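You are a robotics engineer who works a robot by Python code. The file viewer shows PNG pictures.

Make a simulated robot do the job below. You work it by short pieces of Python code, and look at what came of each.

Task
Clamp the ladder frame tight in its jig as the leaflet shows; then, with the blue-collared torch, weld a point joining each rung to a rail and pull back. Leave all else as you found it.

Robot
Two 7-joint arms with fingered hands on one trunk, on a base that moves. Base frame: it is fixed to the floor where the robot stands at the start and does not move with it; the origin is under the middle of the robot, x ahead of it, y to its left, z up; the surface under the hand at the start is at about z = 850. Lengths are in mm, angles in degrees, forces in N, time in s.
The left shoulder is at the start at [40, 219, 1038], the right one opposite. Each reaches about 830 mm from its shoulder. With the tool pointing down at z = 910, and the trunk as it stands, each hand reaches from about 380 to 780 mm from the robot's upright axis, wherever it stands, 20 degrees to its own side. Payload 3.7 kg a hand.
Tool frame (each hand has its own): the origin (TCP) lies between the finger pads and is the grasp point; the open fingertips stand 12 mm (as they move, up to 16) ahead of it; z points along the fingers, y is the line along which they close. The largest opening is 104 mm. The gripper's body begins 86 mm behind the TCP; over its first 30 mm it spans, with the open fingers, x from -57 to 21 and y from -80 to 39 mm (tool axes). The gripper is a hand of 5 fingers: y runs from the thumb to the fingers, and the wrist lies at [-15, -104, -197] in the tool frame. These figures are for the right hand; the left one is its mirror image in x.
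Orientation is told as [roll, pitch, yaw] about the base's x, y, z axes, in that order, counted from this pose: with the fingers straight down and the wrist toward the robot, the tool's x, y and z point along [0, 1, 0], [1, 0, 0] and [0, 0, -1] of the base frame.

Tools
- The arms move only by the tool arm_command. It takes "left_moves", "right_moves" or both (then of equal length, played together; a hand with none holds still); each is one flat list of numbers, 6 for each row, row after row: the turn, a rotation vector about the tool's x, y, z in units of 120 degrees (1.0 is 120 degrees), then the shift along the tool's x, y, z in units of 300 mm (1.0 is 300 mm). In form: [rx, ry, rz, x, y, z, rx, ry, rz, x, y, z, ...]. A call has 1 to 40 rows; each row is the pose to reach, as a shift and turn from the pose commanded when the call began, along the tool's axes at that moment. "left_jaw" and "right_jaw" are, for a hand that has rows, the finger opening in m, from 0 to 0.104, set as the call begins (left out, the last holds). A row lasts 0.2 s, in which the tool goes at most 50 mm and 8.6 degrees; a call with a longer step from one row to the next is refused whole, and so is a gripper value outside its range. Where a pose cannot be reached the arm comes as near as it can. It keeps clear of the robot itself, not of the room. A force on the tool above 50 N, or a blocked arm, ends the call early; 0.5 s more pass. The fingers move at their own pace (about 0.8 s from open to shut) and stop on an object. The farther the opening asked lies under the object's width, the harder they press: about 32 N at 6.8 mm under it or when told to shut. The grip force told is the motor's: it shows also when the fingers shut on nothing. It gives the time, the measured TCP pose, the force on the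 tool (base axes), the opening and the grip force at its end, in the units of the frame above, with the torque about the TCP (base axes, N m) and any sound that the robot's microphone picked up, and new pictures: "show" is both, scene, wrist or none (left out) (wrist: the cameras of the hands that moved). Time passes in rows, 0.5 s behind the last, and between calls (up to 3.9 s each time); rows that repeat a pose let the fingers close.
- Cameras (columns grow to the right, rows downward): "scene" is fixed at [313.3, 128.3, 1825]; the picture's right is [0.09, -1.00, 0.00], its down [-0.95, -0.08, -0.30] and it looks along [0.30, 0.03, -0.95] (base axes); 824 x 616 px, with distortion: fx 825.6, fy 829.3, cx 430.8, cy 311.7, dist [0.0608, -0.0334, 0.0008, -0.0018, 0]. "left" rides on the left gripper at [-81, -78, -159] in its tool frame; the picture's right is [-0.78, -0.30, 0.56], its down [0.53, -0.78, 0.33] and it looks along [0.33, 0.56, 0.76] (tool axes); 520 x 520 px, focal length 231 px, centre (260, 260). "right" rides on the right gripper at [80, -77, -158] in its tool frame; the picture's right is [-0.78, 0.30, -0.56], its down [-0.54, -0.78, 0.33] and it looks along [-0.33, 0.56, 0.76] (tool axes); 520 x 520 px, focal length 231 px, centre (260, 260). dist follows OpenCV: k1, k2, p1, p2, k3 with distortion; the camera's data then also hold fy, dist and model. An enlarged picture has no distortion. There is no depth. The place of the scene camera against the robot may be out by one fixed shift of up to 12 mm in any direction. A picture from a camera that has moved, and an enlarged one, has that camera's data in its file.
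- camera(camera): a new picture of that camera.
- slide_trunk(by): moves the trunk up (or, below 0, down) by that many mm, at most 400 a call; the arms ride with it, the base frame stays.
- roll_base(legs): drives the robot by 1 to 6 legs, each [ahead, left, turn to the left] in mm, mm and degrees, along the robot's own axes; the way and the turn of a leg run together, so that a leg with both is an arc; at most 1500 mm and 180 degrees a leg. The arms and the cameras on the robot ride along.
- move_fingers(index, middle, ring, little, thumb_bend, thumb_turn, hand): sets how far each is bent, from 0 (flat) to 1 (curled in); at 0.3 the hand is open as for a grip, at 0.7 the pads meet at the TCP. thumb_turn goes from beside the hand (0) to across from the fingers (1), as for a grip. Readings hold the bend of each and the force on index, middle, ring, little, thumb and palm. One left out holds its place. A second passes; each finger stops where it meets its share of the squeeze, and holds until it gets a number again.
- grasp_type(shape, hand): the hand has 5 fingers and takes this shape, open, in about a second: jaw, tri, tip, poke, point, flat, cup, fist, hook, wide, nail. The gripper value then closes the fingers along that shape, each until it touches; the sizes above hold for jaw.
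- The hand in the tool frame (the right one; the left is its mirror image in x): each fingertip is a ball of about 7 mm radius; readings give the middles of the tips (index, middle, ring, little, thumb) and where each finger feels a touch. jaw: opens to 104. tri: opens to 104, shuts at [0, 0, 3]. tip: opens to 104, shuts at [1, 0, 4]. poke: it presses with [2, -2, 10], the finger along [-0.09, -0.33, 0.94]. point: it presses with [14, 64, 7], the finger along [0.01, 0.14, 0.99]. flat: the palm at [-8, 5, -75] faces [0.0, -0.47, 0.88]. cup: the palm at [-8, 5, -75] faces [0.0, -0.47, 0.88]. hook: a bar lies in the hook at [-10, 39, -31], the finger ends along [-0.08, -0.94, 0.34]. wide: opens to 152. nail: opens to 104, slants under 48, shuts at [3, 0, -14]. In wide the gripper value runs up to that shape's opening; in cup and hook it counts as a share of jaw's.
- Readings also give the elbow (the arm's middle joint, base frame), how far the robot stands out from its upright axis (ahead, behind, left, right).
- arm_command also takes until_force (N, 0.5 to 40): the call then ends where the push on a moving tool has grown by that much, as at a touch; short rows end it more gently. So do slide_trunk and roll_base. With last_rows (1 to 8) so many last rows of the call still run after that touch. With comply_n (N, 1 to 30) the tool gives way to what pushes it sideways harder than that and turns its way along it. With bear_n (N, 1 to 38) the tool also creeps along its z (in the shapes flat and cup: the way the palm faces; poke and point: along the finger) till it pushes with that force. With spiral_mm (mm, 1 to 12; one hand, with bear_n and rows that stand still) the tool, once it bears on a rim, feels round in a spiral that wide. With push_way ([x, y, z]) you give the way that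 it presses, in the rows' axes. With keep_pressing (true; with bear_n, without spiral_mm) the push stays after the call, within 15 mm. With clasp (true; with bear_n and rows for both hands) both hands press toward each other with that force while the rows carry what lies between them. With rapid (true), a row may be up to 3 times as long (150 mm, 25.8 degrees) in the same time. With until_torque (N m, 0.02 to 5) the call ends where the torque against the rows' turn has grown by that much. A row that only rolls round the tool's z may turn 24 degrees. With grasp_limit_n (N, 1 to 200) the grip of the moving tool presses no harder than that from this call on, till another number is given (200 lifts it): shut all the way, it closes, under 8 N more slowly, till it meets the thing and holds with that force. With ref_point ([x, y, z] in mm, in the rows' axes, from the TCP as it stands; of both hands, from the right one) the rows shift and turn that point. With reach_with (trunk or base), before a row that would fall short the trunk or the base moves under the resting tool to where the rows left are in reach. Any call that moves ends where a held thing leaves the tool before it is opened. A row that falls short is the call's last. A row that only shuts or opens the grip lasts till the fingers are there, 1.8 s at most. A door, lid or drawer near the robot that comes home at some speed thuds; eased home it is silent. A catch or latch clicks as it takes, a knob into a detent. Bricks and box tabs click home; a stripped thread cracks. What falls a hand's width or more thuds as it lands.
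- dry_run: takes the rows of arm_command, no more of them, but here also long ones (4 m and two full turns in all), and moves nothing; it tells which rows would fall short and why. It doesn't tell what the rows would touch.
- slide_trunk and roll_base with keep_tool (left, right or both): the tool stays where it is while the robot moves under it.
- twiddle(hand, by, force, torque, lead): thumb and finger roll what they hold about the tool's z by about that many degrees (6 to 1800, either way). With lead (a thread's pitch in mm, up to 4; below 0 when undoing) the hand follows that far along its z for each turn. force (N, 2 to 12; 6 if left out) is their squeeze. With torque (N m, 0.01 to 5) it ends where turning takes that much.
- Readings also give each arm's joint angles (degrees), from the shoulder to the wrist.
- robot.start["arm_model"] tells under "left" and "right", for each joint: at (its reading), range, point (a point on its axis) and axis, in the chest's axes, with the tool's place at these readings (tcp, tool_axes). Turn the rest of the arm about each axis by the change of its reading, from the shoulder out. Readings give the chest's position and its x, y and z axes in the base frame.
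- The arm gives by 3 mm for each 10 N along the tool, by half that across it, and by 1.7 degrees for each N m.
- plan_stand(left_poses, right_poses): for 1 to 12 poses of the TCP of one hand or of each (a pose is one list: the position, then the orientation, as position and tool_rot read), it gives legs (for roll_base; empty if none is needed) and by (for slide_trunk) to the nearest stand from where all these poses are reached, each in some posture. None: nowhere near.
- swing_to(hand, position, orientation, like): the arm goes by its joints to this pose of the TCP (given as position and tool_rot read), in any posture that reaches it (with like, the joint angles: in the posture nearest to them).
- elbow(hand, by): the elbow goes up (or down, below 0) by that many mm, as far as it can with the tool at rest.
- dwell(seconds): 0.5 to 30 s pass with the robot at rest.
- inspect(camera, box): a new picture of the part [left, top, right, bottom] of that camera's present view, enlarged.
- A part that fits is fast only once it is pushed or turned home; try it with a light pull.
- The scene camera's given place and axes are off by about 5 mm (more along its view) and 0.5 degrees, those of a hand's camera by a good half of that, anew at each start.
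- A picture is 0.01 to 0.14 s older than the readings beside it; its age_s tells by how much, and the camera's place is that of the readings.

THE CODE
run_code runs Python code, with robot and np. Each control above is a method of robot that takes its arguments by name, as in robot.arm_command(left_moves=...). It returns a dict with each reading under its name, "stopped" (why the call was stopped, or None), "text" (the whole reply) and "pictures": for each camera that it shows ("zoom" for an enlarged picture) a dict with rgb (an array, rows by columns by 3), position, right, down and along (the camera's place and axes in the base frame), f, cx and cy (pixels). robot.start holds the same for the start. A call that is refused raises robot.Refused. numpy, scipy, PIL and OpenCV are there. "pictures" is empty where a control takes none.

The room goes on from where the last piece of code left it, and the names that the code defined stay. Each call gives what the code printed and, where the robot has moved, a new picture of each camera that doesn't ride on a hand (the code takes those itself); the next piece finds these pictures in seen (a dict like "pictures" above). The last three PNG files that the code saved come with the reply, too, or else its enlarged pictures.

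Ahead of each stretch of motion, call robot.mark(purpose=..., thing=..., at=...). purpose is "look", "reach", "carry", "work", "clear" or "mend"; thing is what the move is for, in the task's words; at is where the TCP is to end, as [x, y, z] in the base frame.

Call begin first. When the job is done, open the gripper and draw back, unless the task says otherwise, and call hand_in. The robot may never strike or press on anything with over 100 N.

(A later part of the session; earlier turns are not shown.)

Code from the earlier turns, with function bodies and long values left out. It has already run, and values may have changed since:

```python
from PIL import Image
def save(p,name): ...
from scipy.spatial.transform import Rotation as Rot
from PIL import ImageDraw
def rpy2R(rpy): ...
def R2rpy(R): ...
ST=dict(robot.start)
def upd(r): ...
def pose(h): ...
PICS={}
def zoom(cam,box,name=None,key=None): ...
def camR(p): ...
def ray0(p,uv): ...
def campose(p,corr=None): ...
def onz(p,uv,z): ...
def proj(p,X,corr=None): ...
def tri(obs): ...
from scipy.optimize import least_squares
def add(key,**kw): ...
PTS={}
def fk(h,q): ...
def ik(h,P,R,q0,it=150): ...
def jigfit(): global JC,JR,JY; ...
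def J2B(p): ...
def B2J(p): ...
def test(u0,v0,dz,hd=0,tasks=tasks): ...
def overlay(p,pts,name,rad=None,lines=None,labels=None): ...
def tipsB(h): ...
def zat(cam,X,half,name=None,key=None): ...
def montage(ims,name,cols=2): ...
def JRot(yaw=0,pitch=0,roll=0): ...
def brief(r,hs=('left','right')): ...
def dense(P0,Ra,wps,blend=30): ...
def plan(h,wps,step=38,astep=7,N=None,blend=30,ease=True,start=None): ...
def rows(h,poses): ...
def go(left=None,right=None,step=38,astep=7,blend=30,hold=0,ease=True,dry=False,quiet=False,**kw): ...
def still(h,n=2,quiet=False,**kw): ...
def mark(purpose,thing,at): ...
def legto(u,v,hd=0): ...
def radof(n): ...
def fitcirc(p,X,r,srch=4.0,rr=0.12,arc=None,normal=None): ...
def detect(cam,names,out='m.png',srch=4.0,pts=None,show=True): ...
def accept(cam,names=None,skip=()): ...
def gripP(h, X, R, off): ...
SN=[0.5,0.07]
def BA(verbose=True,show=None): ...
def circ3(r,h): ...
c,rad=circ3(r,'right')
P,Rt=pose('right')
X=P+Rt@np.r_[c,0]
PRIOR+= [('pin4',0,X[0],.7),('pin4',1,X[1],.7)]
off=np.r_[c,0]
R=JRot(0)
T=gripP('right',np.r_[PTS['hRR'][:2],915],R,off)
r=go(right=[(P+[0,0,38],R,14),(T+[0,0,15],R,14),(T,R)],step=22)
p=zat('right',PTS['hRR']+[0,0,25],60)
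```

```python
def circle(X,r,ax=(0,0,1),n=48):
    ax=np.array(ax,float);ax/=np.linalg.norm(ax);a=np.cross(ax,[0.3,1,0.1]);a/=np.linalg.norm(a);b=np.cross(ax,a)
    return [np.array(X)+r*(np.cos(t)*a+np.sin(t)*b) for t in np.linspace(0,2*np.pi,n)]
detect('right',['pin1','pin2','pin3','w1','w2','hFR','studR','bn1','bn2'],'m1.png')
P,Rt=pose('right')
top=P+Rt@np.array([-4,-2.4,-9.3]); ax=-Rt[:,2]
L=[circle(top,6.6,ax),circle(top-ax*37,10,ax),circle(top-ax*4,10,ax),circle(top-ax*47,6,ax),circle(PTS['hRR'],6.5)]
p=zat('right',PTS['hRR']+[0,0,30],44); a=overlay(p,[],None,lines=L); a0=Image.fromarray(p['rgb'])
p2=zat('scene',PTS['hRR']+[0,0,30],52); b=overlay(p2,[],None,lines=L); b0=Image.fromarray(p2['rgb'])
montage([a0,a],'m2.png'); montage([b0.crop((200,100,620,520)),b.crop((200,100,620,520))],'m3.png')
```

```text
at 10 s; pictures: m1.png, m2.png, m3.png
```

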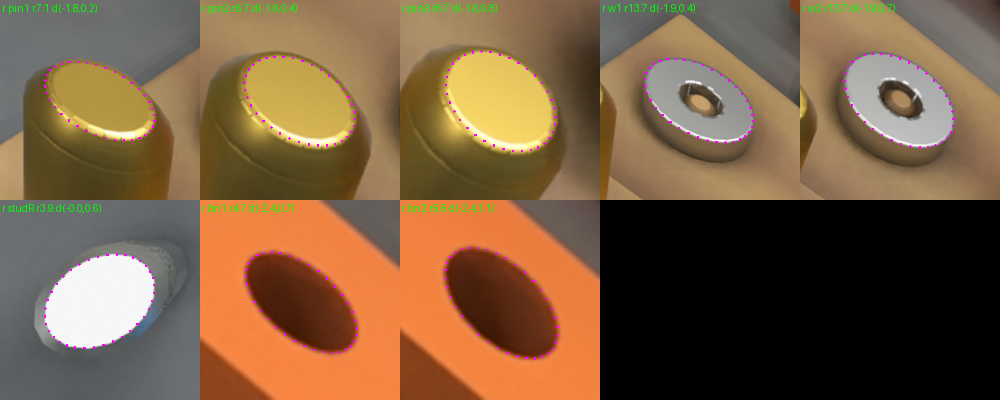

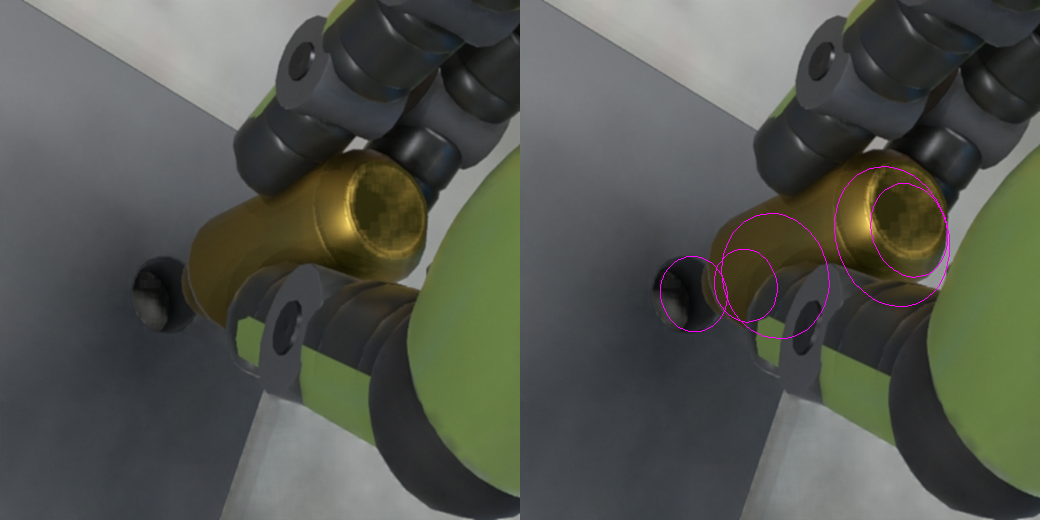

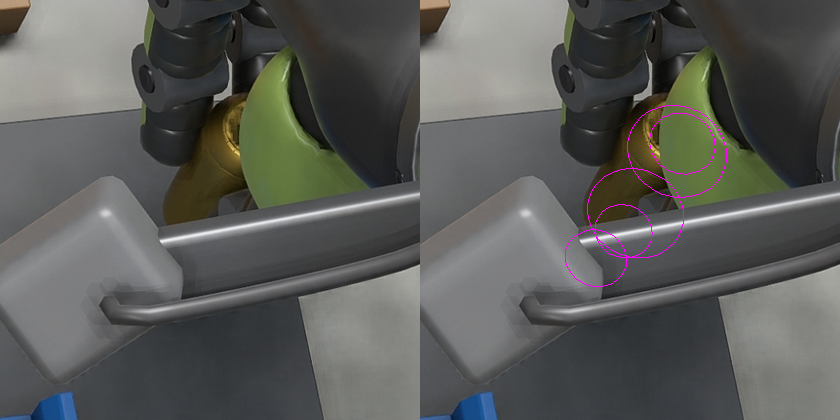

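```python
accept('right',names=['w1','w2','studR','bn1','bn2'])
BA(False)
def dcurve(uv,c):
    a=c[:-1];d=c[1:]-a;t=np.clip(((uv-a)*d).sum(1)/(d*d).sum(1),0,1);q=a+t[:,None]*d;e=uv-q;i=np.argmin((e*e).sum(1))
    return np.linalg.norm(e[i])*np.sign(e[i,0]*d[i,1]-e[i,1]*d[i,0])
def dcyl(p,uv,X,ax,r):
    o,Rc=campose(p); d=Rc@ray0(p,uv); n=np.cross(d,ax); n/=np.linalg.norm(n); return (abs((X-o)@n)-r)*p['f']/np.linalg.norm(X-o)
def f(x):
    top=P+Rt@x[:3]; ax=Rt@np.array([x[3],x[4],1.]);ax/=np.linalg.norm(ax); res=[]
    c=proj(p,np.array(circle(top,6.6,ax)))
    for uv in [(350,205),(425,215),(383,163),(393,255)]: res.append(dcurve(np.array(uv,float),c)/2)
    for uv in [(215,219),(320,165),(385,286)]: res.append(dcyl(p,uv,top,ax,10)/2)
    c=proj(p,np.array(circle(top+ax*x[5],10,ax)))
    for uv in [(189,260),(198,303),(220,327),(197,235)]: res.append(dcurve(np.array(uv,float),c)/1.5)
    c=proj(p,np.array(circle(top+ax*(x[5]+x[6]),5.5,ax)))
    for uv in [(182,285),(190,305)]: res.append(dcurve(np.array(uv,float),c)/2)
    for uv in [(166+200,195+100),(185+200,163+100),(213+200,115+100)]: res.append(dcyl(p2,uv,top,ax,10)/4)
    return np.r_[res,(x[2]+9.3)/1.5,(x[5]-36.5)/1.5,(x[6]-11)/2,x[3]/.1,x[4]/.1]
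s=least_squares(f,[-4,-1,-9.3,0,0,36.5,11]);x=s.x;print(x,s.fun)
top=P+Rt@x[:3]; ax=Rt@np.array([x[3],x[4],1.]);ax/=np.linalg.norm(ax); bot=top+ax*(x[5]+x[6])
uvh=fitcirc(p,PTS['hRR'],6.5,arc=(20,200))[0]; hv=onz(p,uvh,PTS['hRR'][2])
print('top',B2J(top),'bot',B2J(bot),'hole',B2J(PTS['hRR']),'hole seen',uvh,B2J(hv),'tilt',np.degrees(x[3:5]))
L=[circle(top,6.6,ax),circle(top+ax*x[5],10,ax),circle(top+ax*4,10,ax),circle(bot,5.5,ax),circle(hv,6.5)]
montage([overlay(p,[],None,lines=L),overlay(p2,[],None,lines=L).crop((150,50,670,570))],'m2.png')
```

```text
jig [580.01  86.69   0.  ] 11.839928650877201 res 1.169138026262047
{'scene': array([-1.33,  8.18, -7.35,  0.16,  0.43, -0.4 ]), 'left': array([ 0.89, -1.9 ,  4.29, -0.26, -0.16, -0.14]), 'right': array([-0.53,  2.43, -7.96, -0.17, -0.26,  0.2 ])} cost 40.77123080262977
rms 0.49046317273462425 []
[-3.11  0.41 -8.94  0.02 -0.09 38.22  9.65] [ 0.46  0.42  0.58  0.12 -0.41 -0.48 -0.71  0.27  0.25 -0.15  0.21  0.43 -0.61 -0.37 -0.81 -1.35  0.24  1.14 -0.68  0.17 -0.86]
top [  92.98 -212.55  921.44] bot [  88.96 -211.72  873.75] hole [  90.25 -211.25  859.34] hole seen [167.15 294.72] [  89.66 -210.4   859.34] tilt [ 0.98 -4.93]
at 10 s; pictures: m2.png
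```

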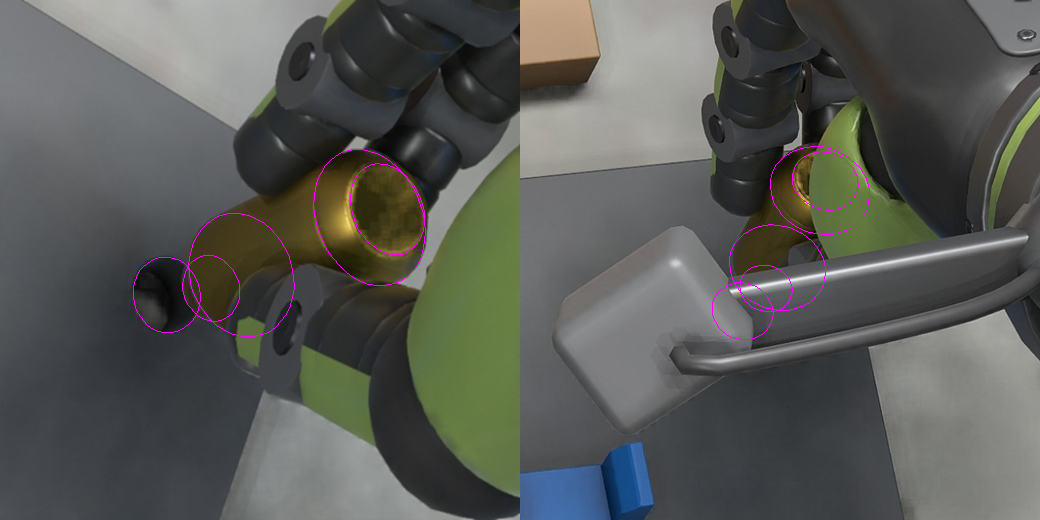

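```python
def align(h,X,ax,Xt,axt=(0,0,-1)):
    P,Rt=pose(h); a=np.array(ax)/np.linalg.norm(ax); v=np.cross(a,axt); n=np.linalg.norm(v)
    Q=Rot.from_rotvec(v/max(n,1e-9)*np.arcsin(n)).as_matrix()
    return np.array(Xt)+Q@(P-X), Q@Rt
H=J2B([89.9,-210.7,859.4])
T,R=align('right',bot,ax,H+[0,0,5]); print(B2J(T),R2rpy(R))
mark('carry','locating pin',T-[0,0,16])
go(right=[(T,R)],step=8,astep=3)
P,Rt=pose('right'); print('err',JR.T@(T-P))
r=go(right=[(T-[0,0,6],R),(T-[0,0,20],R)],step=3,ease=False,until_force=6)
print(r['right_touch'])
p=zat('right',PTS['hRR']+[0,0,20],44,'m2.png')
```

```text
[  90.27 -207.75  903.27] [-0.98 -4.92 11.64]
t 11.2 stopped: None
  right J [  88.53 -207.87  905.2 ] rot [-1.1  -4.8  -0.24] F [-0.68 -1.29 -0.8 ] T [0. 0. 0.] gap 5.6 grip 20.0 ff [8.2, 13.7, 0.0, 0.0, 12.7, 0.0] q [  79.   49.  -64.  104. -127.   83. -130.]
  > right joints allow a turn about the tool's z of: [150.0, -30.0]
err [ 1.74  0.12 -1.93]
t 12.6 stopped: stopped in row 4 (right hand): the force on the tool changed by as much as was asked; the commanded pose now lies on the row's line, as far along as the tool got
  right J [  91.26 -207.53  902.1 ] rot [-0.8  -5.1  -0.14] F [0.12 0.08 0.6 ] T [-0.   -0.02  0.02] gap 0.0 grip 19.5 ff [0.0, 15.2, 0.0, 0.1, 21.0, 0.0] q [  78.   49.  -64.  104. -127.   82. -130.]
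  > right joints allow a turn about the tool's z of: [150.0, -30.0]
  > stopped in row 4 (right hand): the force on the tool changed by as much as was asked; the commanded pose now lies on the row's line, as far along as the tool got
[None, [-10.6, 7.1, 5.8], None, None, [-1.5, -10.6, 2.7]]
at 13 s; pictures: scene, m2.png
```

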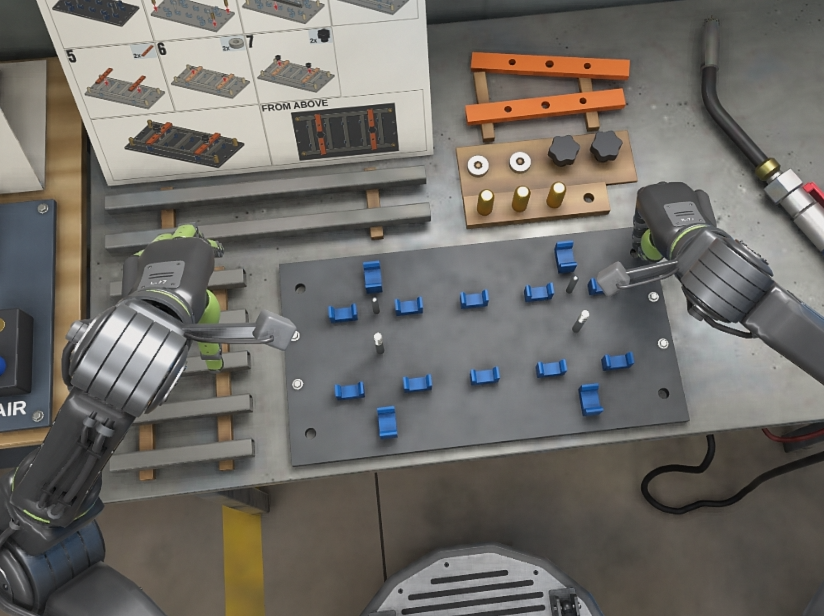

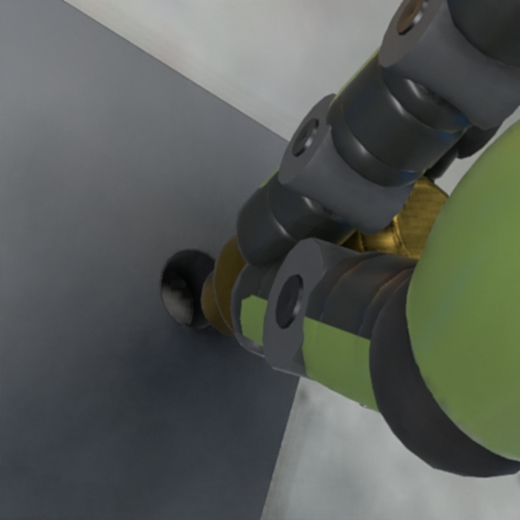

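```python
r=robot.camera(camera='right'); print(r['text'][:1500]); 
print(ST['right_fingertips'],ST['right_bend'])
print(B2J(r['pictures']['right']['position']),B2J(p['position']))
p=zat('right',PTS['hRR']+[0,0,22],44)
p2=zat('scene',PTS['hRR']+[0,0,25],52)
def crop(p,box,name=None,k=2,grid=20):
    im=Image.fromarray(p['rgb'].astype(np.uint8)) if isinstance(p,dict) else p
    im=im.crop(box); im=im.resize((int(im.width*k),int(im.height*k)),Image.BICUBIC); d=ImageDraw.Draw(im)
    for x in range((box[0]//grid+1)*grid,box[2],grid):
        d.text(((x-box[0]+.5)*k-8,0),str(x),fill=(0,255,0))
        for y in range((box[1]//grid+1)*grid,box[3],grid): a,b=(x-box[0]+.5)*k,(y-box[1]+.5)*k; d.ellipse([a-1,b-1,a+1,b+1],fill=(0,255,0))
    for y in range((box[1]//grid+1)*grid,box[3],grid): d.text((0,(y-box[1]+.5)*k-5),str(y),fill=(0,255,0))
    if name: im.save(name)
    return im
crop(p,(130,130,480,380),'m1.png',2.5); crop(p2,(300,170,560,420),'m2.png',2.5)
p3=zat('left',PTS['hRR']+[0,0,25],44,'m3.png')
```

```text
taken
[[5.4, -7.0, -0.2], [-10.3, 11.1, 6.4], [-27.5, 0.1, -0.9], [-43.1, 0.4, -11.9], [-0.8, -14.3, 3.5]] [0.73, 0.64, 0.72, 0.72, 0.66, 1.0]
[   1.49 -124.44 1052.1 ] [   1.49 -124.44 1052.1 ]
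at 13 s; pictures: m1.png, m2.png, m3.png
```

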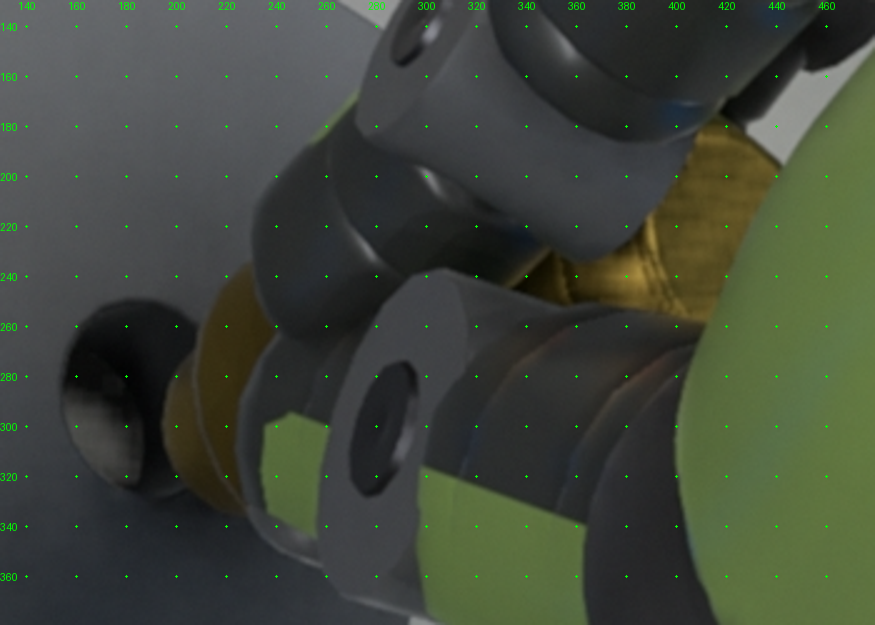

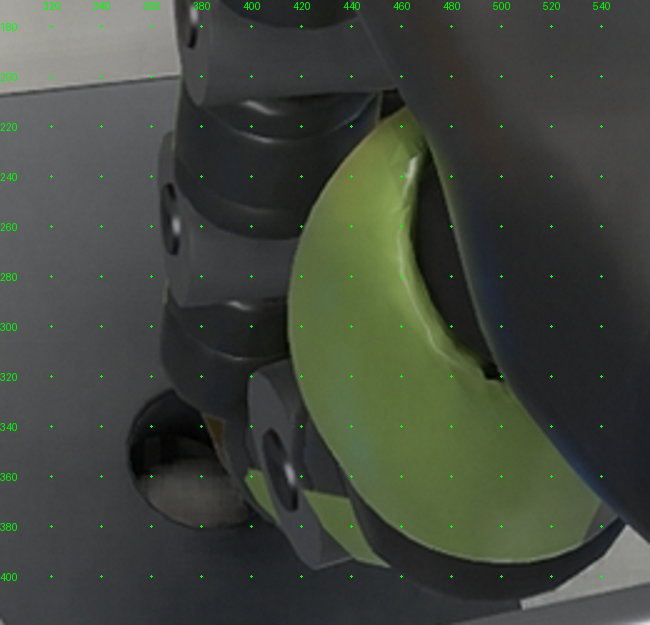

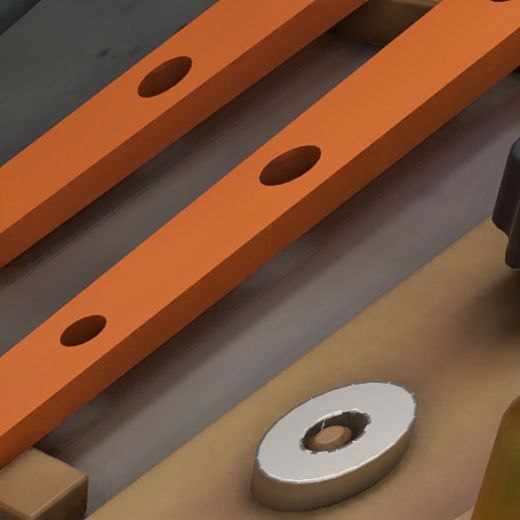

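```python
P,Rt=pose('right')
def f(x):
    top=P+Rt@x[:3]; ax=Rt@np.array([x[3],x[4],1.]);ax/=np.linalg.norm(ax); res=[]
    for d,r_,pts,s_ in [(0,6.6,[(388,215),(392,238),(402,256)],2),(4.2,10,[(351,235),(357,252),(418,176),(442,195)],3),(x[5],10,[(208,283),(215,253),(229,236),(216,316),(228,332)],1.5),(x[5]+x[6],5.8,[(195,298),(203,321),(218,334),(206,270)],1.5)]:
        c=proj(p,np.array(circle(top+ax*d,r_,ax)))
        res+=[dcurve(np.array(uv,float),c)/s_ for uv in pts]
    m=x[:2]+x[3:5]*(4.25-x[2])
    return np.r_[res,(x[2]+9.3)/2,(x[5]-37.5)/1.0,(x[6]-11)/1.5,x[3]/.2,x[4]/.2,(m-[-6.05,-1.75])/0.8]
s=least_squares(f,[-6,-1,-9.3,0,0,37.5,11]);x=s.x;print(x,s.fun)
top=P+Rt@x[:3]; ax=Rt@np.array([x[3],x[4],1.]);ax/=np.linalg.norm(ax); bot=top+ax*(x[5]+x[6])
uvh=fitcirc(p,PTS['hRR'],6.5,arc=(20,200))[0]; hv=onz(p,uvh,PTS['hRR'][2])
print('top',B2J(top),'bot',B2J(bot),'hole',B2J(PTS['hRR']),'hole seen',uvh,B2J(hv),'tilt',np.degrees(x[3:5]),JR.T@ax)
L=[circle(top,6.6,ax),circle(top+ax*x[5],10,ax),circle(top+ax*4.2,10,ax),circle(bot,5.8,ax),circle(hv,6.5)]
montage([overlay(p,[],None,lines=L),overlay(p2,[],None,lines=L).crop((150,50,670,570))],'m2.png')
```

```text
[ -9.4   -1.07 -13.64   0.06  -0.11  38.41   9.91] [-0.14  0.13  0.24 -0.07 -0.45 -0.26  1.28  0.47 -0.82 -1.52  0.89  0.13  0.29 -0.3  -0.53  0.75 -2.17  0.91 -0.73  0.3  -0.54 -2.85 -1.55]
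top [  88.94 -216.73  915.72] bot [  88.09 -214.51  867.46] hole [  90.25 -211.25  859.34] hole seen [189.11 288.23] [  90.94 -211.33  859.34] tilt [ 3.45 -6.15] [-0.02  0.05 -1.  ]
at 13 s; pictures: m2.png
```

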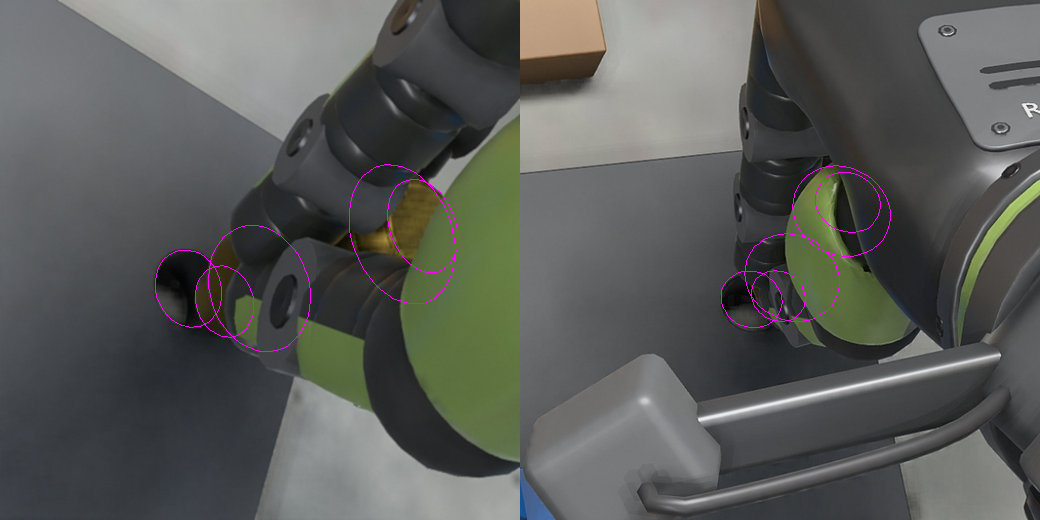

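```python
CMD={h:pose(h) for h in('left','right')}
def rows(h,poses):
    P0,Ra=CMD[h]; out=[]
    for P,R in poses: out+=list(np.degrees(Rot.from_matrix(Ra.T@R).as_rotvec())/120)+list(Ra.T@(P-P0)/300)
    return [float(x) for x in out]
def settle(h,Pc,Rc,g=0.3):
    P,Rt=pose(h)
    if np.linalg.norm(P-Pc)>6 and np.linalg.norm(ST[h+'_force'])<5: g=1
    elif np.linalg.norm(ST[h+'_force'])>4: g=0
    CMD[h]=(Pc+g*(P-Pc), Rot.from_rotvec(g*Rot.from_matrix(Rt@Rc.T).as_rotvec()).as_matrix()@Rc)
def resync(*hs):
    for h in hs or('left','right'): CMD[h]=pose(h)
def go(left=None,right=None,step=38,astep=7,blend=30,hold=0,ease=True,dry=False,quiet=False,**kw):
    W={h:w for h,w in(('left',left),('right',right)) if w is not None}
    N=max(len(plan(h,w,step,astep,None,blend,ease,CMD[h])) for h,w in W.items()); a={}; PS={}
    for h,w in W.items():
        ps=plan(h,w,step,astep,N,blend,ease,CMD[h]); PS[h]=ps; a[h+'_moves']=rows(h,ps+[ps[-1]]*hold)
    if dry: r=robot.dry_run(**a); print(N,'rows;',r['text'][:700]); return r
    r=upd(robot.arm_command(**a,**kw))
    for h in W:
        if any(k in kw for k in('bear_n','comply_n','reach_with')): resync(h)
        elif r['stopped']:
            ps=[CMD[h]]+PS[h]; P,Rt=pose(h); Q=np.concatenate([np.linspace(a_[0],b_[0],20) for a_,b_ in zip(ps[:-1],ps[1:])]); i=np.argmin(np.linalg.norm(Q-P,axis=1)); settle(h,Q[i],Rt)
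        else: settle(h,*PS[h][-1])
    if not quiet: brief(r,list(W))
    return r
b_=J2B([89.2,-215.6,865]); a_=JR@np.array([-0.012,0.03,-1])
T,R=align('right',b_,a_,J2B([90.7,-211.3,865]))
mark('carry','locating pin',T-[0,0,16])
go(right=[(T+[0,0,1],R)],step=4,astep=2)
print(ST['right_touch'],ST['right_fingertips'])
p=zat('right',PTS['hRR']+[0,0,22],44); crop(p,(130,130,480,380),'m1.png',2.5)
p2=zat('scene',PTS['hRR']+[0,0,25],52); crop(p2,(300,170,560,420),'m2.png',2.5)
```

```text
t 13.6 stopped: None
  right J [  91.78 -202.12  901.3 ] rot [-2.3  -5.7   0.06] F [ 0.15 -0.24 -1.3 ] T [0.   0.01 0.02] gap 0.0 grip 19.7 ff [0.1, 15.3, 0.5, 0.1, 19.7, 0.0] q [  79.   48.  -65.  105. -129.   83. -129.]
  > right joints allow a turn about the tool's z of: [150.0, -30.0]
[None, [-10.4, 7.2, 6.4], [-22.1, -1.3, -1.3], None, [-2.3, -9.6, 2.6]] [[4.1, -7.7, -0.1], [-10.7, 11.9, 6.7], [-27.9, 0.2, 0.7], [-43.1, 0.4, -11.9], [-2.2, -14.2, 2.9]]
at 14 s; pictures: scene, m1.png, m2.png
```

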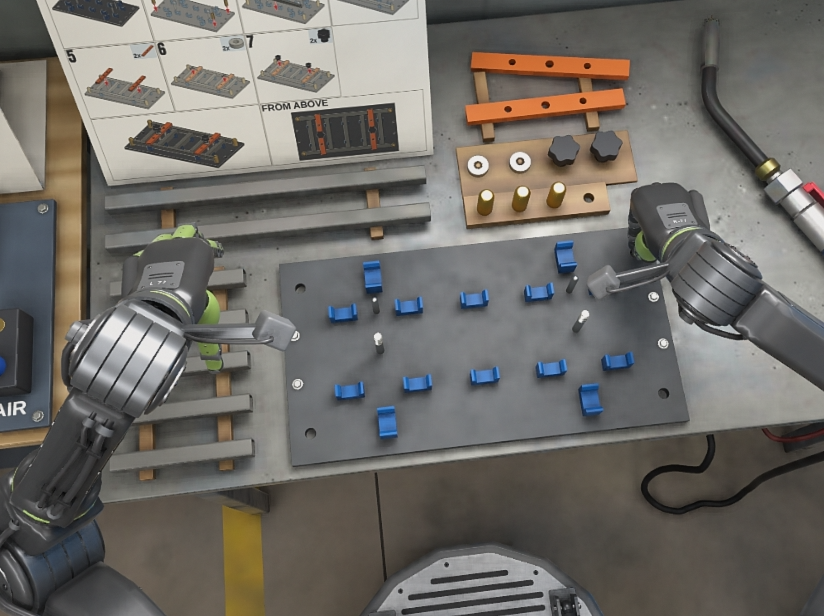

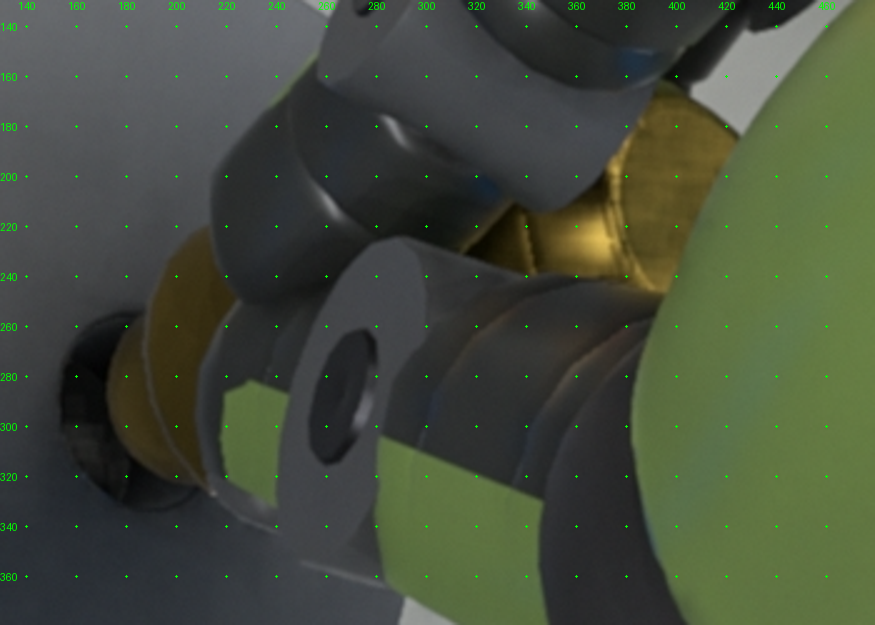

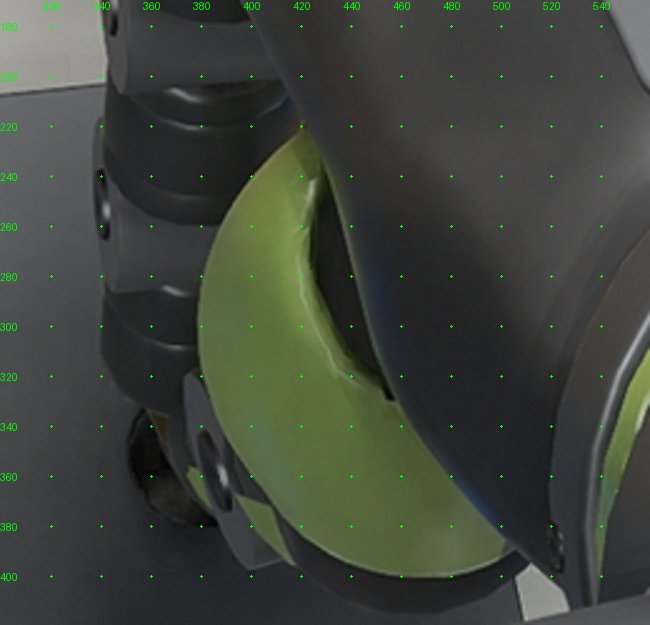

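```python
Pc,Rc=CMD['right']; T=Pc+JR@[-0.3,0.8,0]
r=go(right=[(T-[0,0,1.5],Rc,0.5),(T-[0,0,19],Rc)],step=2.5,ease=False,until_force=5)
print(r['right_touch'])
p=zat('right',PTS['hRR']+[0,0,22],44); crop(p,(130,130,480,380),'m1.png',2.5)
```

```text
t 15.5 stopped: None
  right J [  92.42 -202.97  882.3 ] rot [-2.3  -5.7   0.06] F [-0.25  0.77  0.2 ] T [ 0.02  0.01 -0.01] gap 0.0 grip 19.7 ff [0.0, 0.0, 0.0, 0.0, 0.0, 0.0] q [  77.   48.  -66.  105. -131.   81. -128.]
  > right joints allow a turn about the tool's z of: [160.0, -30.0]
Traceback (most recent call last):
  File "code26", line 4, in <module>
    print(r['right_touch'])
          ~^^^^^^^^^^^^^^^
KeyError: 'right_touch'
at 16 s; pictures: scene
```

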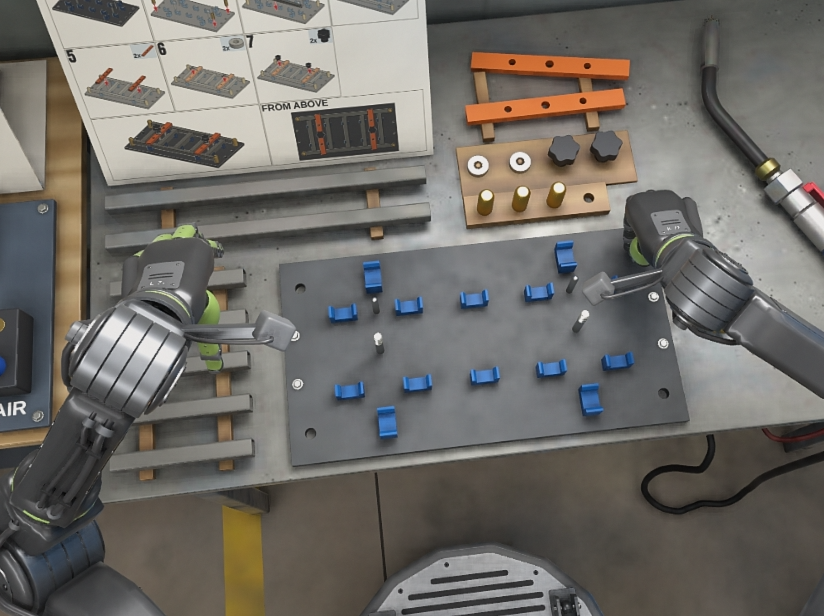

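```python
print(r['text'])
p=zat('right',PTS['hRR']+[0,0,22],70,'m1.png')
p2=zat('scene',PTS['hRR']+[0,0,25],90,'m2.png')
save(robot.camera(camera='right')['pictures']['right'],'m3.png')
```

```text
time: 15.5
left_position: [537.7, 359.9, 1046.0]
left_tool_rot: [0.0, 0.0, 11.9]
left_force: [0.4, -0.3, 0.5]
left_ft_torque: [-0.01, 0.01, -0.01]
left_finger_gap: 103.7
left_grip_force: 0.0
left_shape: jaw
left_bend: [0.3, 0.3, 0.3, 0.3, 0.3, 0.97]
left_finger forces: [0.0, 0.1, 0.1, 0.2, 0.0, 0.1]
left_fingertips: [[-5.7, 57.6, 2.7], [11.0, 59.3, 4.2], [27.8, 59.0, 0.1], [43.4, 56.6, -19.2], [-0.1, -60.5, 1.8]]
left_joint angles: [82.2, 44.3, -35.0, 104.4, 62.9, -114.5, 38.9]
left_elbow: [293.3, 482.9, 1021.4]
right_position: [712.1, -93.0, 882.3]
right_tool_rot: [-2.3, -5.7, 11.9]
right_force: [-0.4, 0.7, 0.2]
right_ft_torque: [0.02, 0.01, -0.01]
right_finger_gap: 0.0
right_grip_force: 19.7
right_shape: jaw
right_bend: [0.72, 0.72, 0.71, 0.71, 0.68, 1.0]
right_finger forces: [0.0, 0.0, 0.0, 0.0, 0.0, 0.0]
right_fingertips: [[3.0, -2.0, 1.8], [-9.7, -1.0, 2.3], [-27.8, 3.9, 0.0], [-42.7, 5.3, -11.9], [-3.1, -7.5, 1.7]]
right_joint angles: [76.8, 48.0, -66.3, 105.1, -130.8, 80.9, -128.2]
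right_elbow: [459.0, -374.5, 990.2]
right joints allow a turn about the tool's z of: [160.0, -30.0]
trunk travel left (down, up): [-274.0, 197.0]
robot x, y, heading: [111.9, 5.2, 12.0]
stands out: [607.0, 409.0, 512.0, 517.0]
chest position: [112.3, 4.0, 1037.1]
chest axes: [[0.9784, 0.2065, -0.0019], [-0.2065, 0.9784, -0.0001], [0.0018, 0.0005, 1.0]]
at 16 s; pictures: m1.png, m2.png, m3.png
```

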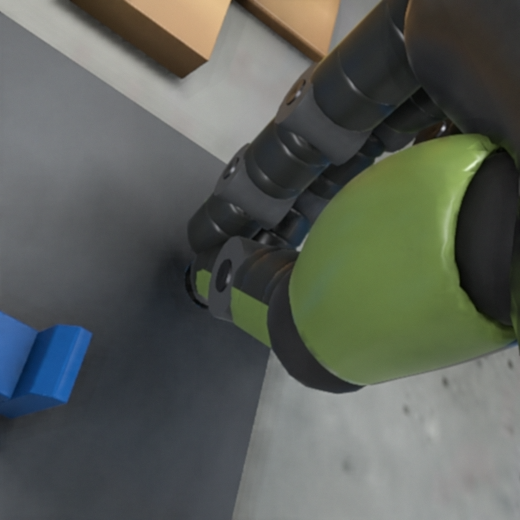

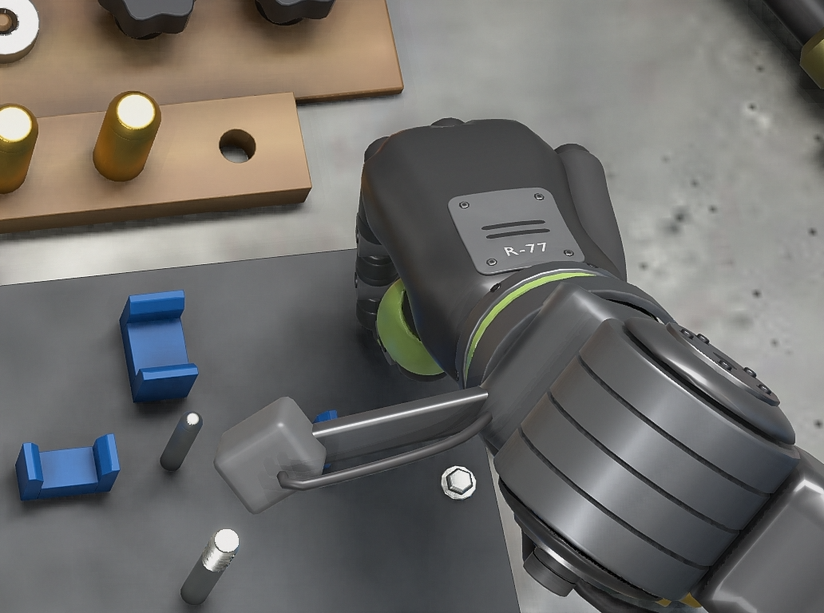

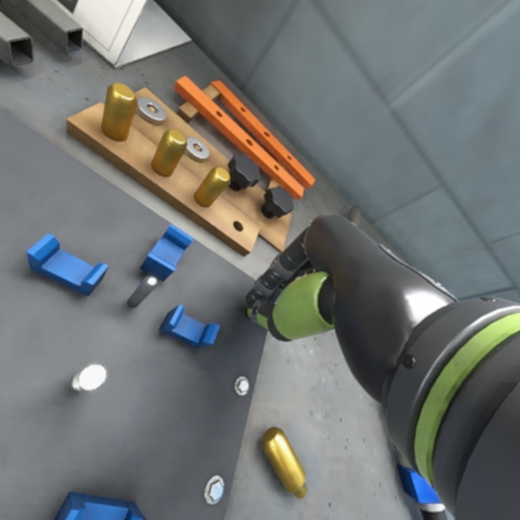

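```python
pa=zoom('right',[240,410,340,510],'m1.png','Rlost')
def upd(r):
    for h in('left','right'):
        if h+'_position' in r: ST[h+'_touch']=[None]*5
    for k,v in r.items():
        if k not in('pictures','text'): ST[k]=v
    return r
R=JRot(0,-4); T=gripP('right',PTS['pin3']+[0,0,26],R,[-2.5,0,0])
mark('reach','locating pin',T)
P=CMD['right'][0]
go(right=[(P+[0,0,60],R),(T+[0,0,20],R),(T,R)],right_jaw=0.038,step=25)
detect('right',['pin1','pin2','pin3','w1','w2','hRR','bn1','bn2'],'m2.png')
pb=zat('scene',J2B([-20,-275,858]),52,'m3.png','Slost')
```

```text
t 17.8 stopped: None
  right J [ 171.31 -117.13  925.8 ] rot [-0.2  -4.   -0.24] F [0.21 0.98 0.1 ] T [-0.02  0.02 -0.01] gap 36.2 grip 0.0 ff [0.0, 0.0, 0.0, 0.0, 0.0, 0.0] q [  86.   27.  -68.   78. -129.   81. -133.]
  > right joints allow a turn about the tool's z of: [80.0, -30.0]
at 18 s; pictures: scene, m1.png, m2.png, m3.png
```

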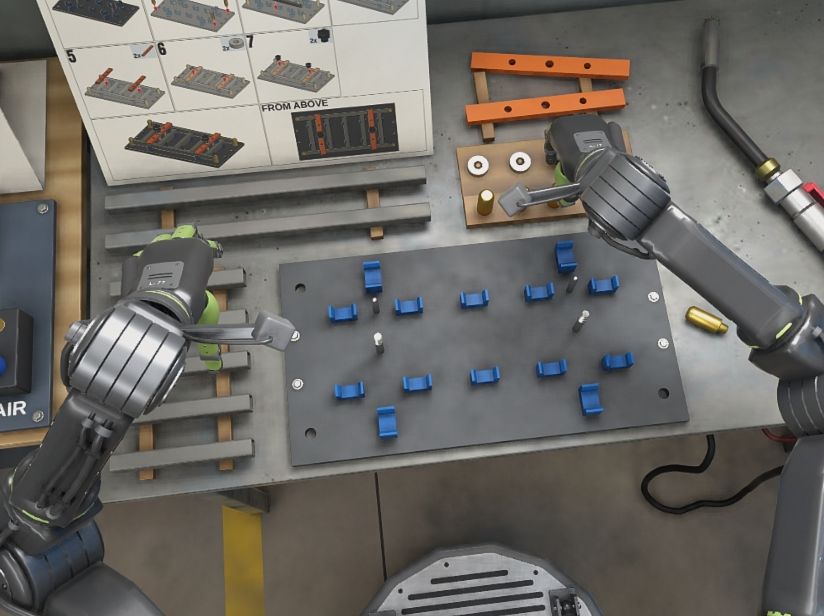

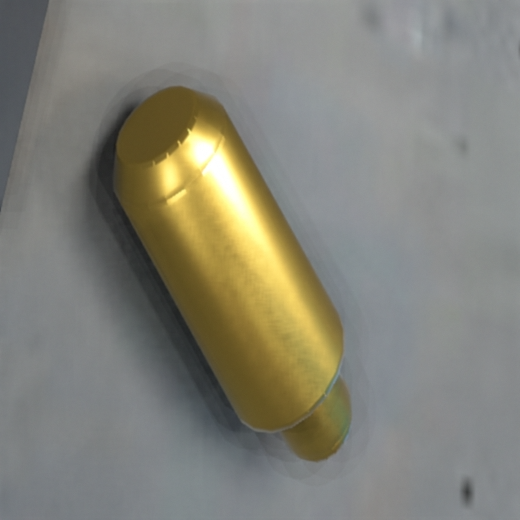

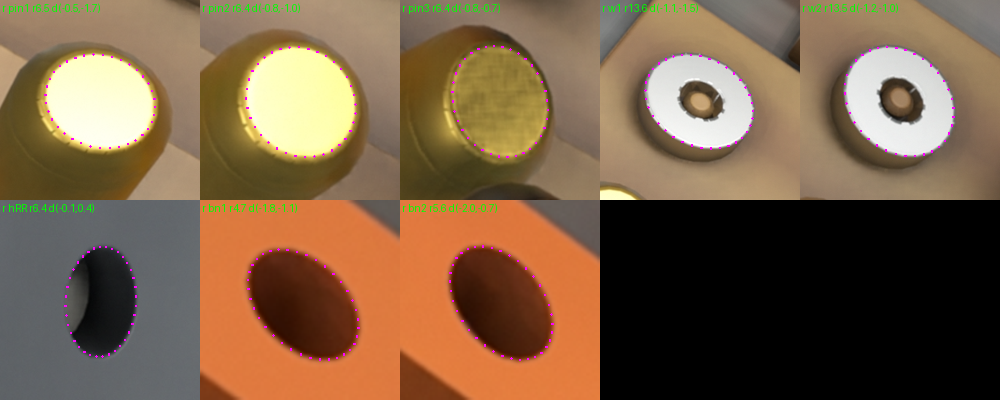

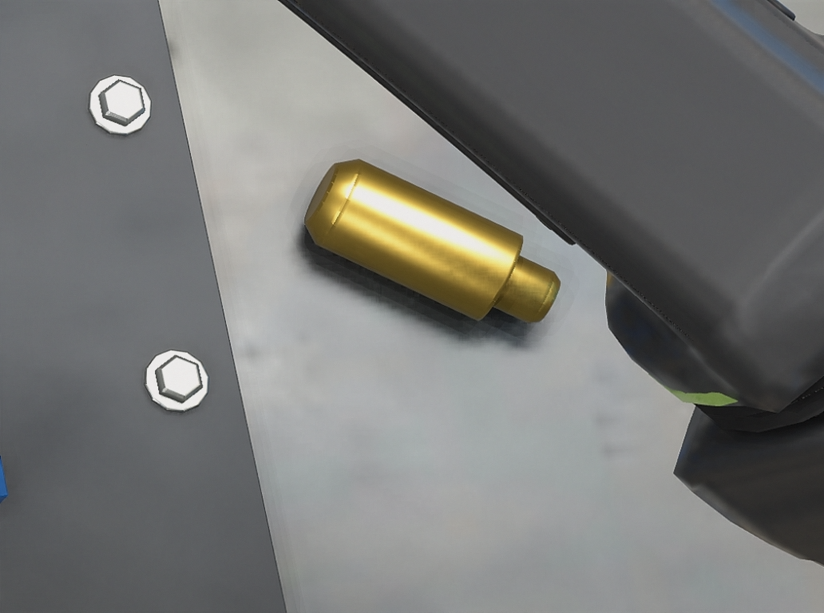

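```python
accept('right',skip=['pin1']); BA(show=['pin1','pin2','pin3','hRR'])
a,e1=tri([(pa,(157,124)),(pb,(320,194))]); print(B2J(a),e1)
R=JRot(0,-4); X3=PTS['pin3']+[0,0,-14]; T=gripP('right',X3,R,[-2.5,1.5,4])
mark('reach','locating pin',T)
go(right=[(T+[0,0,22],R),(T,R)],step=14,blend=8)
r=still('right',2,right_jaw=0.011,grasp_limit_n=12)
print(ST['right_touch'],ST['right_fingertips'],ST['right_bend'])
```

```text
jig [580.22  86.61   0.  ] 11.825234449730598 res 1.1626592281070458
hRR [ 711.87 -101.65  859.23] J [  90.28 -211.25  859.23] [0.71 0.7  2.04]
pin1 [752.91  91.95 901.18] J [170.12 -30.16 901.18] [0.7  0.65 2.03]
pin2 [762.46  47.78 901.18] J [170.42 -75.36 901.18] [0.68 0.64 2.03]
pin3 [771.67   3.7  901.19] J [ 170.4  -120.39  901.19] [0.67 0.64 2.03]
{'scene': array([-2.27,  7.65, -6.79,  0.14,  0.49, -0.39]), 'left': array([ 0.9 , -2.14,  4.6 , -0.24, -0.14, -0.13]), 'right': array([-0.71,  1.9 , -8.18, -0.21, -0.2 ,  0.16])} cost 49.63487784954841
('left', 412.7, 180.6, 1205.7) dJ [-0.12  0.13 -0.06] [0.   0.01 0.02]
('right', 438.1, -81.6, 1218.5) dJ [-0.54 -0.14 -0.27] [-0.    0.1  -0.02]
('left', 478.1, 264.7, 1204.5) dJ [ 0.28 -0.19  0.02] [ 0.01 -0.01  0.01]
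('right', 555.9, 13.3, 1218.0) dJ [ 0.97  0.35 -0.37] [0.   0.03 0.1 ]
('right', 686.0, 25.3, 1097.8) dJ [-0.49  0.2  -1.17] [ 0.06  0.04 -0.05]
('right', 691.3, 24.4, 1049.8) dJ [-0.15 -0.56 -0.02] [ 0.02 -0.09 -0.03]
('right', 621.5, -35.7, 1070.3) dJ [ 0.01 -0.7   0.62] [-0.03 -0.06 -0.06]
('right', 670.1, 67.2, 1078.0) dJ [-0.11  0.98  1.25] [-0.02 -0.01  0.05]
rms 0.4927348719786959 []
[   7.21 -261.48  856.57] [0.06, 0.06]
t 19.1 stopped: None
  right J [ 168.77 -117.08  891.3 ] rot [-0.2  -4.   -0.23] F [0.22 0.06 0.5 ] T [-0.01  0.01 -0.02] gap 36.2 grip 0.1 ff [0.0, 0.0, 0.0, 0.1, 0.1, 0.0] q [  83.   28.  -70.   81. -131.   78. -131.]
  > right joints allow a turn about the tool's z of: [90.0, -30.0]
t 20.4 stopped: None
  right J [ 170.19 -116.66  892.8 ] rot [-0.2  -4.   -0.23] F [-1.21  0.56  0.3 ] T [ 0.02 -0.04  0.01] gap 14.8 grip 11.2 ff [4.8, 3.7, 0.1, 0.1, 7.9, 0.0] q [  83.   28.  -70.   81. -131.   78. -131.]
  > right joints allow a turn about the tool's z of: [90.0, -30.0]
[[3.0, 9.6, 2.6], [-7.6, 10.6, 3.4], None, None, [-1.6, -7.2, 2.8]] [[6.4, 13.9, 4.6], [-10.8, 15.2, 4.4], [-28.8, 10.5, 0.2], [-43.1, 12.0, -11.5], [0.2, -11.9, 2.1]] [0.65, 0.64, 0.68, 0.68, 0.65, 1.0]
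at 20 s; pictures: scene
```

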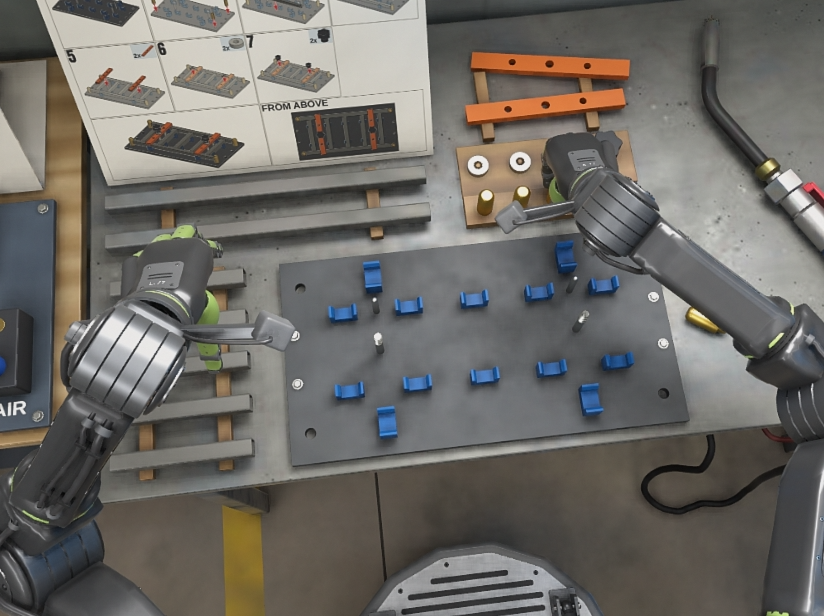

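```python
SN[0]=0.8
def inhand(h,key=None,z=12,half=44):
    P,Rt=pose(h); return zat(h,P+Rt@np.array([0,0,z]),half,None,key)
ref=inhand('right'); print(ref['cx'],ref['cy'])
Pc,Rc=CMD['right']; d=PTS['hRR']-PTS['pin3']; d[2]=0
T=Pc+d+[0,0,14]
mark('carry','locating pin',T-[0,0,19])
r=go(right=[(Pc+[0,0,62],Rc,16),(T+[0,0,48],Rc,16),(T,Rc)],step=24)
print(ST['right_touch'],ST['right_fingertips'])
now=inhand('right'); print(now['cx'],now['cy'])
montage([Image.fromarray(ref['rgb']),overlay(now,[PTS['hRR']],None)],'m1.png')
```

```text
307.3 23.6
t 23.2 stopped: None
  right J [  89.25 -207.5   904.5 ] rot [-0.1  -4.    0.27] F [-0.86 -0.23 -0.8 ] T [-0.02 -0.01  0.01] gap 14.1 grip 12.0 ff [5.5, 4.7, 0.0, 0.1, 9.0, 0.0] q [  79.   49.  -64.  104. -125.   82. -131.]
  > right joints allow a turn about the tool's z of: [150.0, -30.0]
[[4.6, 10.0, 2.9], [-8.0, 10.5, 2.8], None, None, [-1.5, -6.7, 3.5]] [[6.4, 13.9, 4.6], [-10.8, 15.2, 4.4], [-27.9, 8.6, -0.3], [-42.7, 10.4, -12.0], [0.2, -11.9, 2.1]]
325.0 23.6
at 23 s; pictures: scene, m1.png
```

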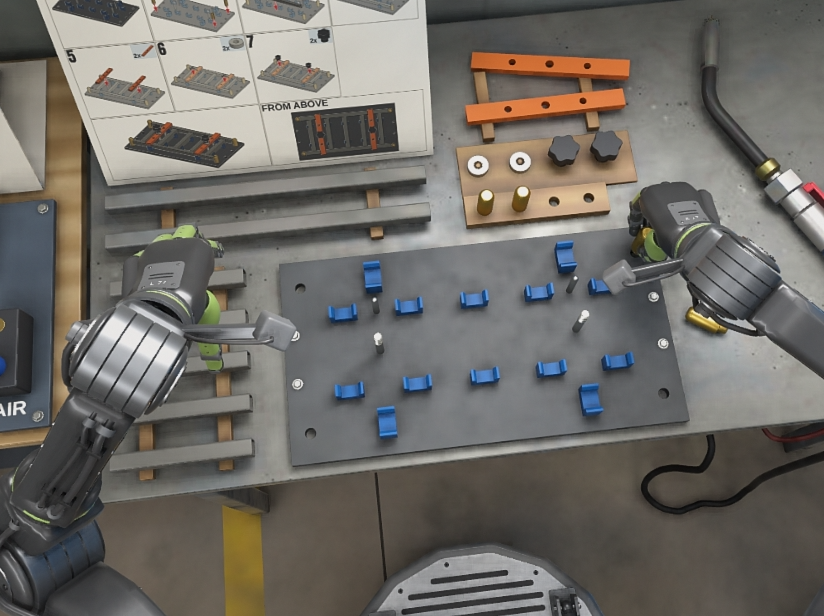

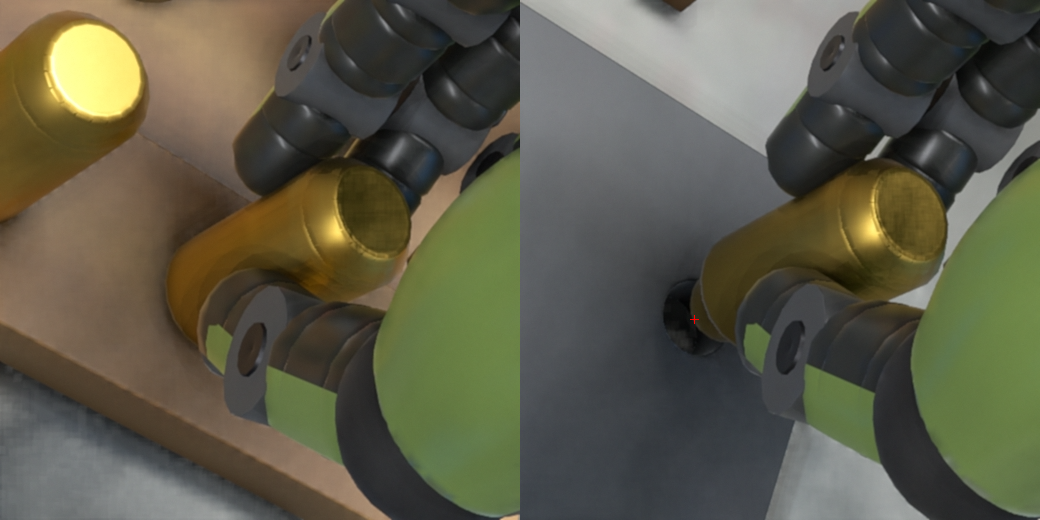

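```python
for n,uv in dict(head=(320,194),sh=(503,279),end=(548,299)).items(): print(n,B2J(onz(pb,uv,856.8)))
Pc,Rc=CMD['right']; T=Pc+JR@[0,0.4,0]
r=go(right=[(T-[0,0,1.5],Rc,0.5),(T-[0,0,22],Rc)],step=3,ease=False,until_force=4)
print(ST['right_touch']); print(B2J(CMD['right'][0]))
save(inhand('right'),'m1.png')
```

```text
head [   7.09 -261.36  856.8 ]
sh [ -15.37 -295.39  856.8 ]
end [ -20.66 -303.75  856.8 ]
t 25.4 stopped: stopped in row 8 (right hand): the force on the tool changed by as much as was asked; the commanded pose now lies on the row's line, as far along as the tool got
  right J [  88.5  -208.16  890.1 ] rot [-0.1  -3.8   0.17] F [-1.51  0.11 -0.4 ] T [ 0.04  0.04 -0.02] gap 14.7 grip 11.9 ff [5.1, 5.0, 0.0, 0.1, 10.2, 0.0] q [  77.   49.  -65.  104. -126.   80. -130.]
  > right joints allow a turn about the tool's z of: [150.0, -30.0]
  > stopped in row 8 (right hand): the force on the tool changed by as much as was asked; the commanded pose now lies on the row's line, as far along as the tool got
[[2.9, 8.3, 2.6], [-9.2, 10.4, 3.4], None, None, [-1.4, -7.4, 2.8]]
[  88.68 -207.91  890.07]
at 25 s; pictures: scene, m1.png
```

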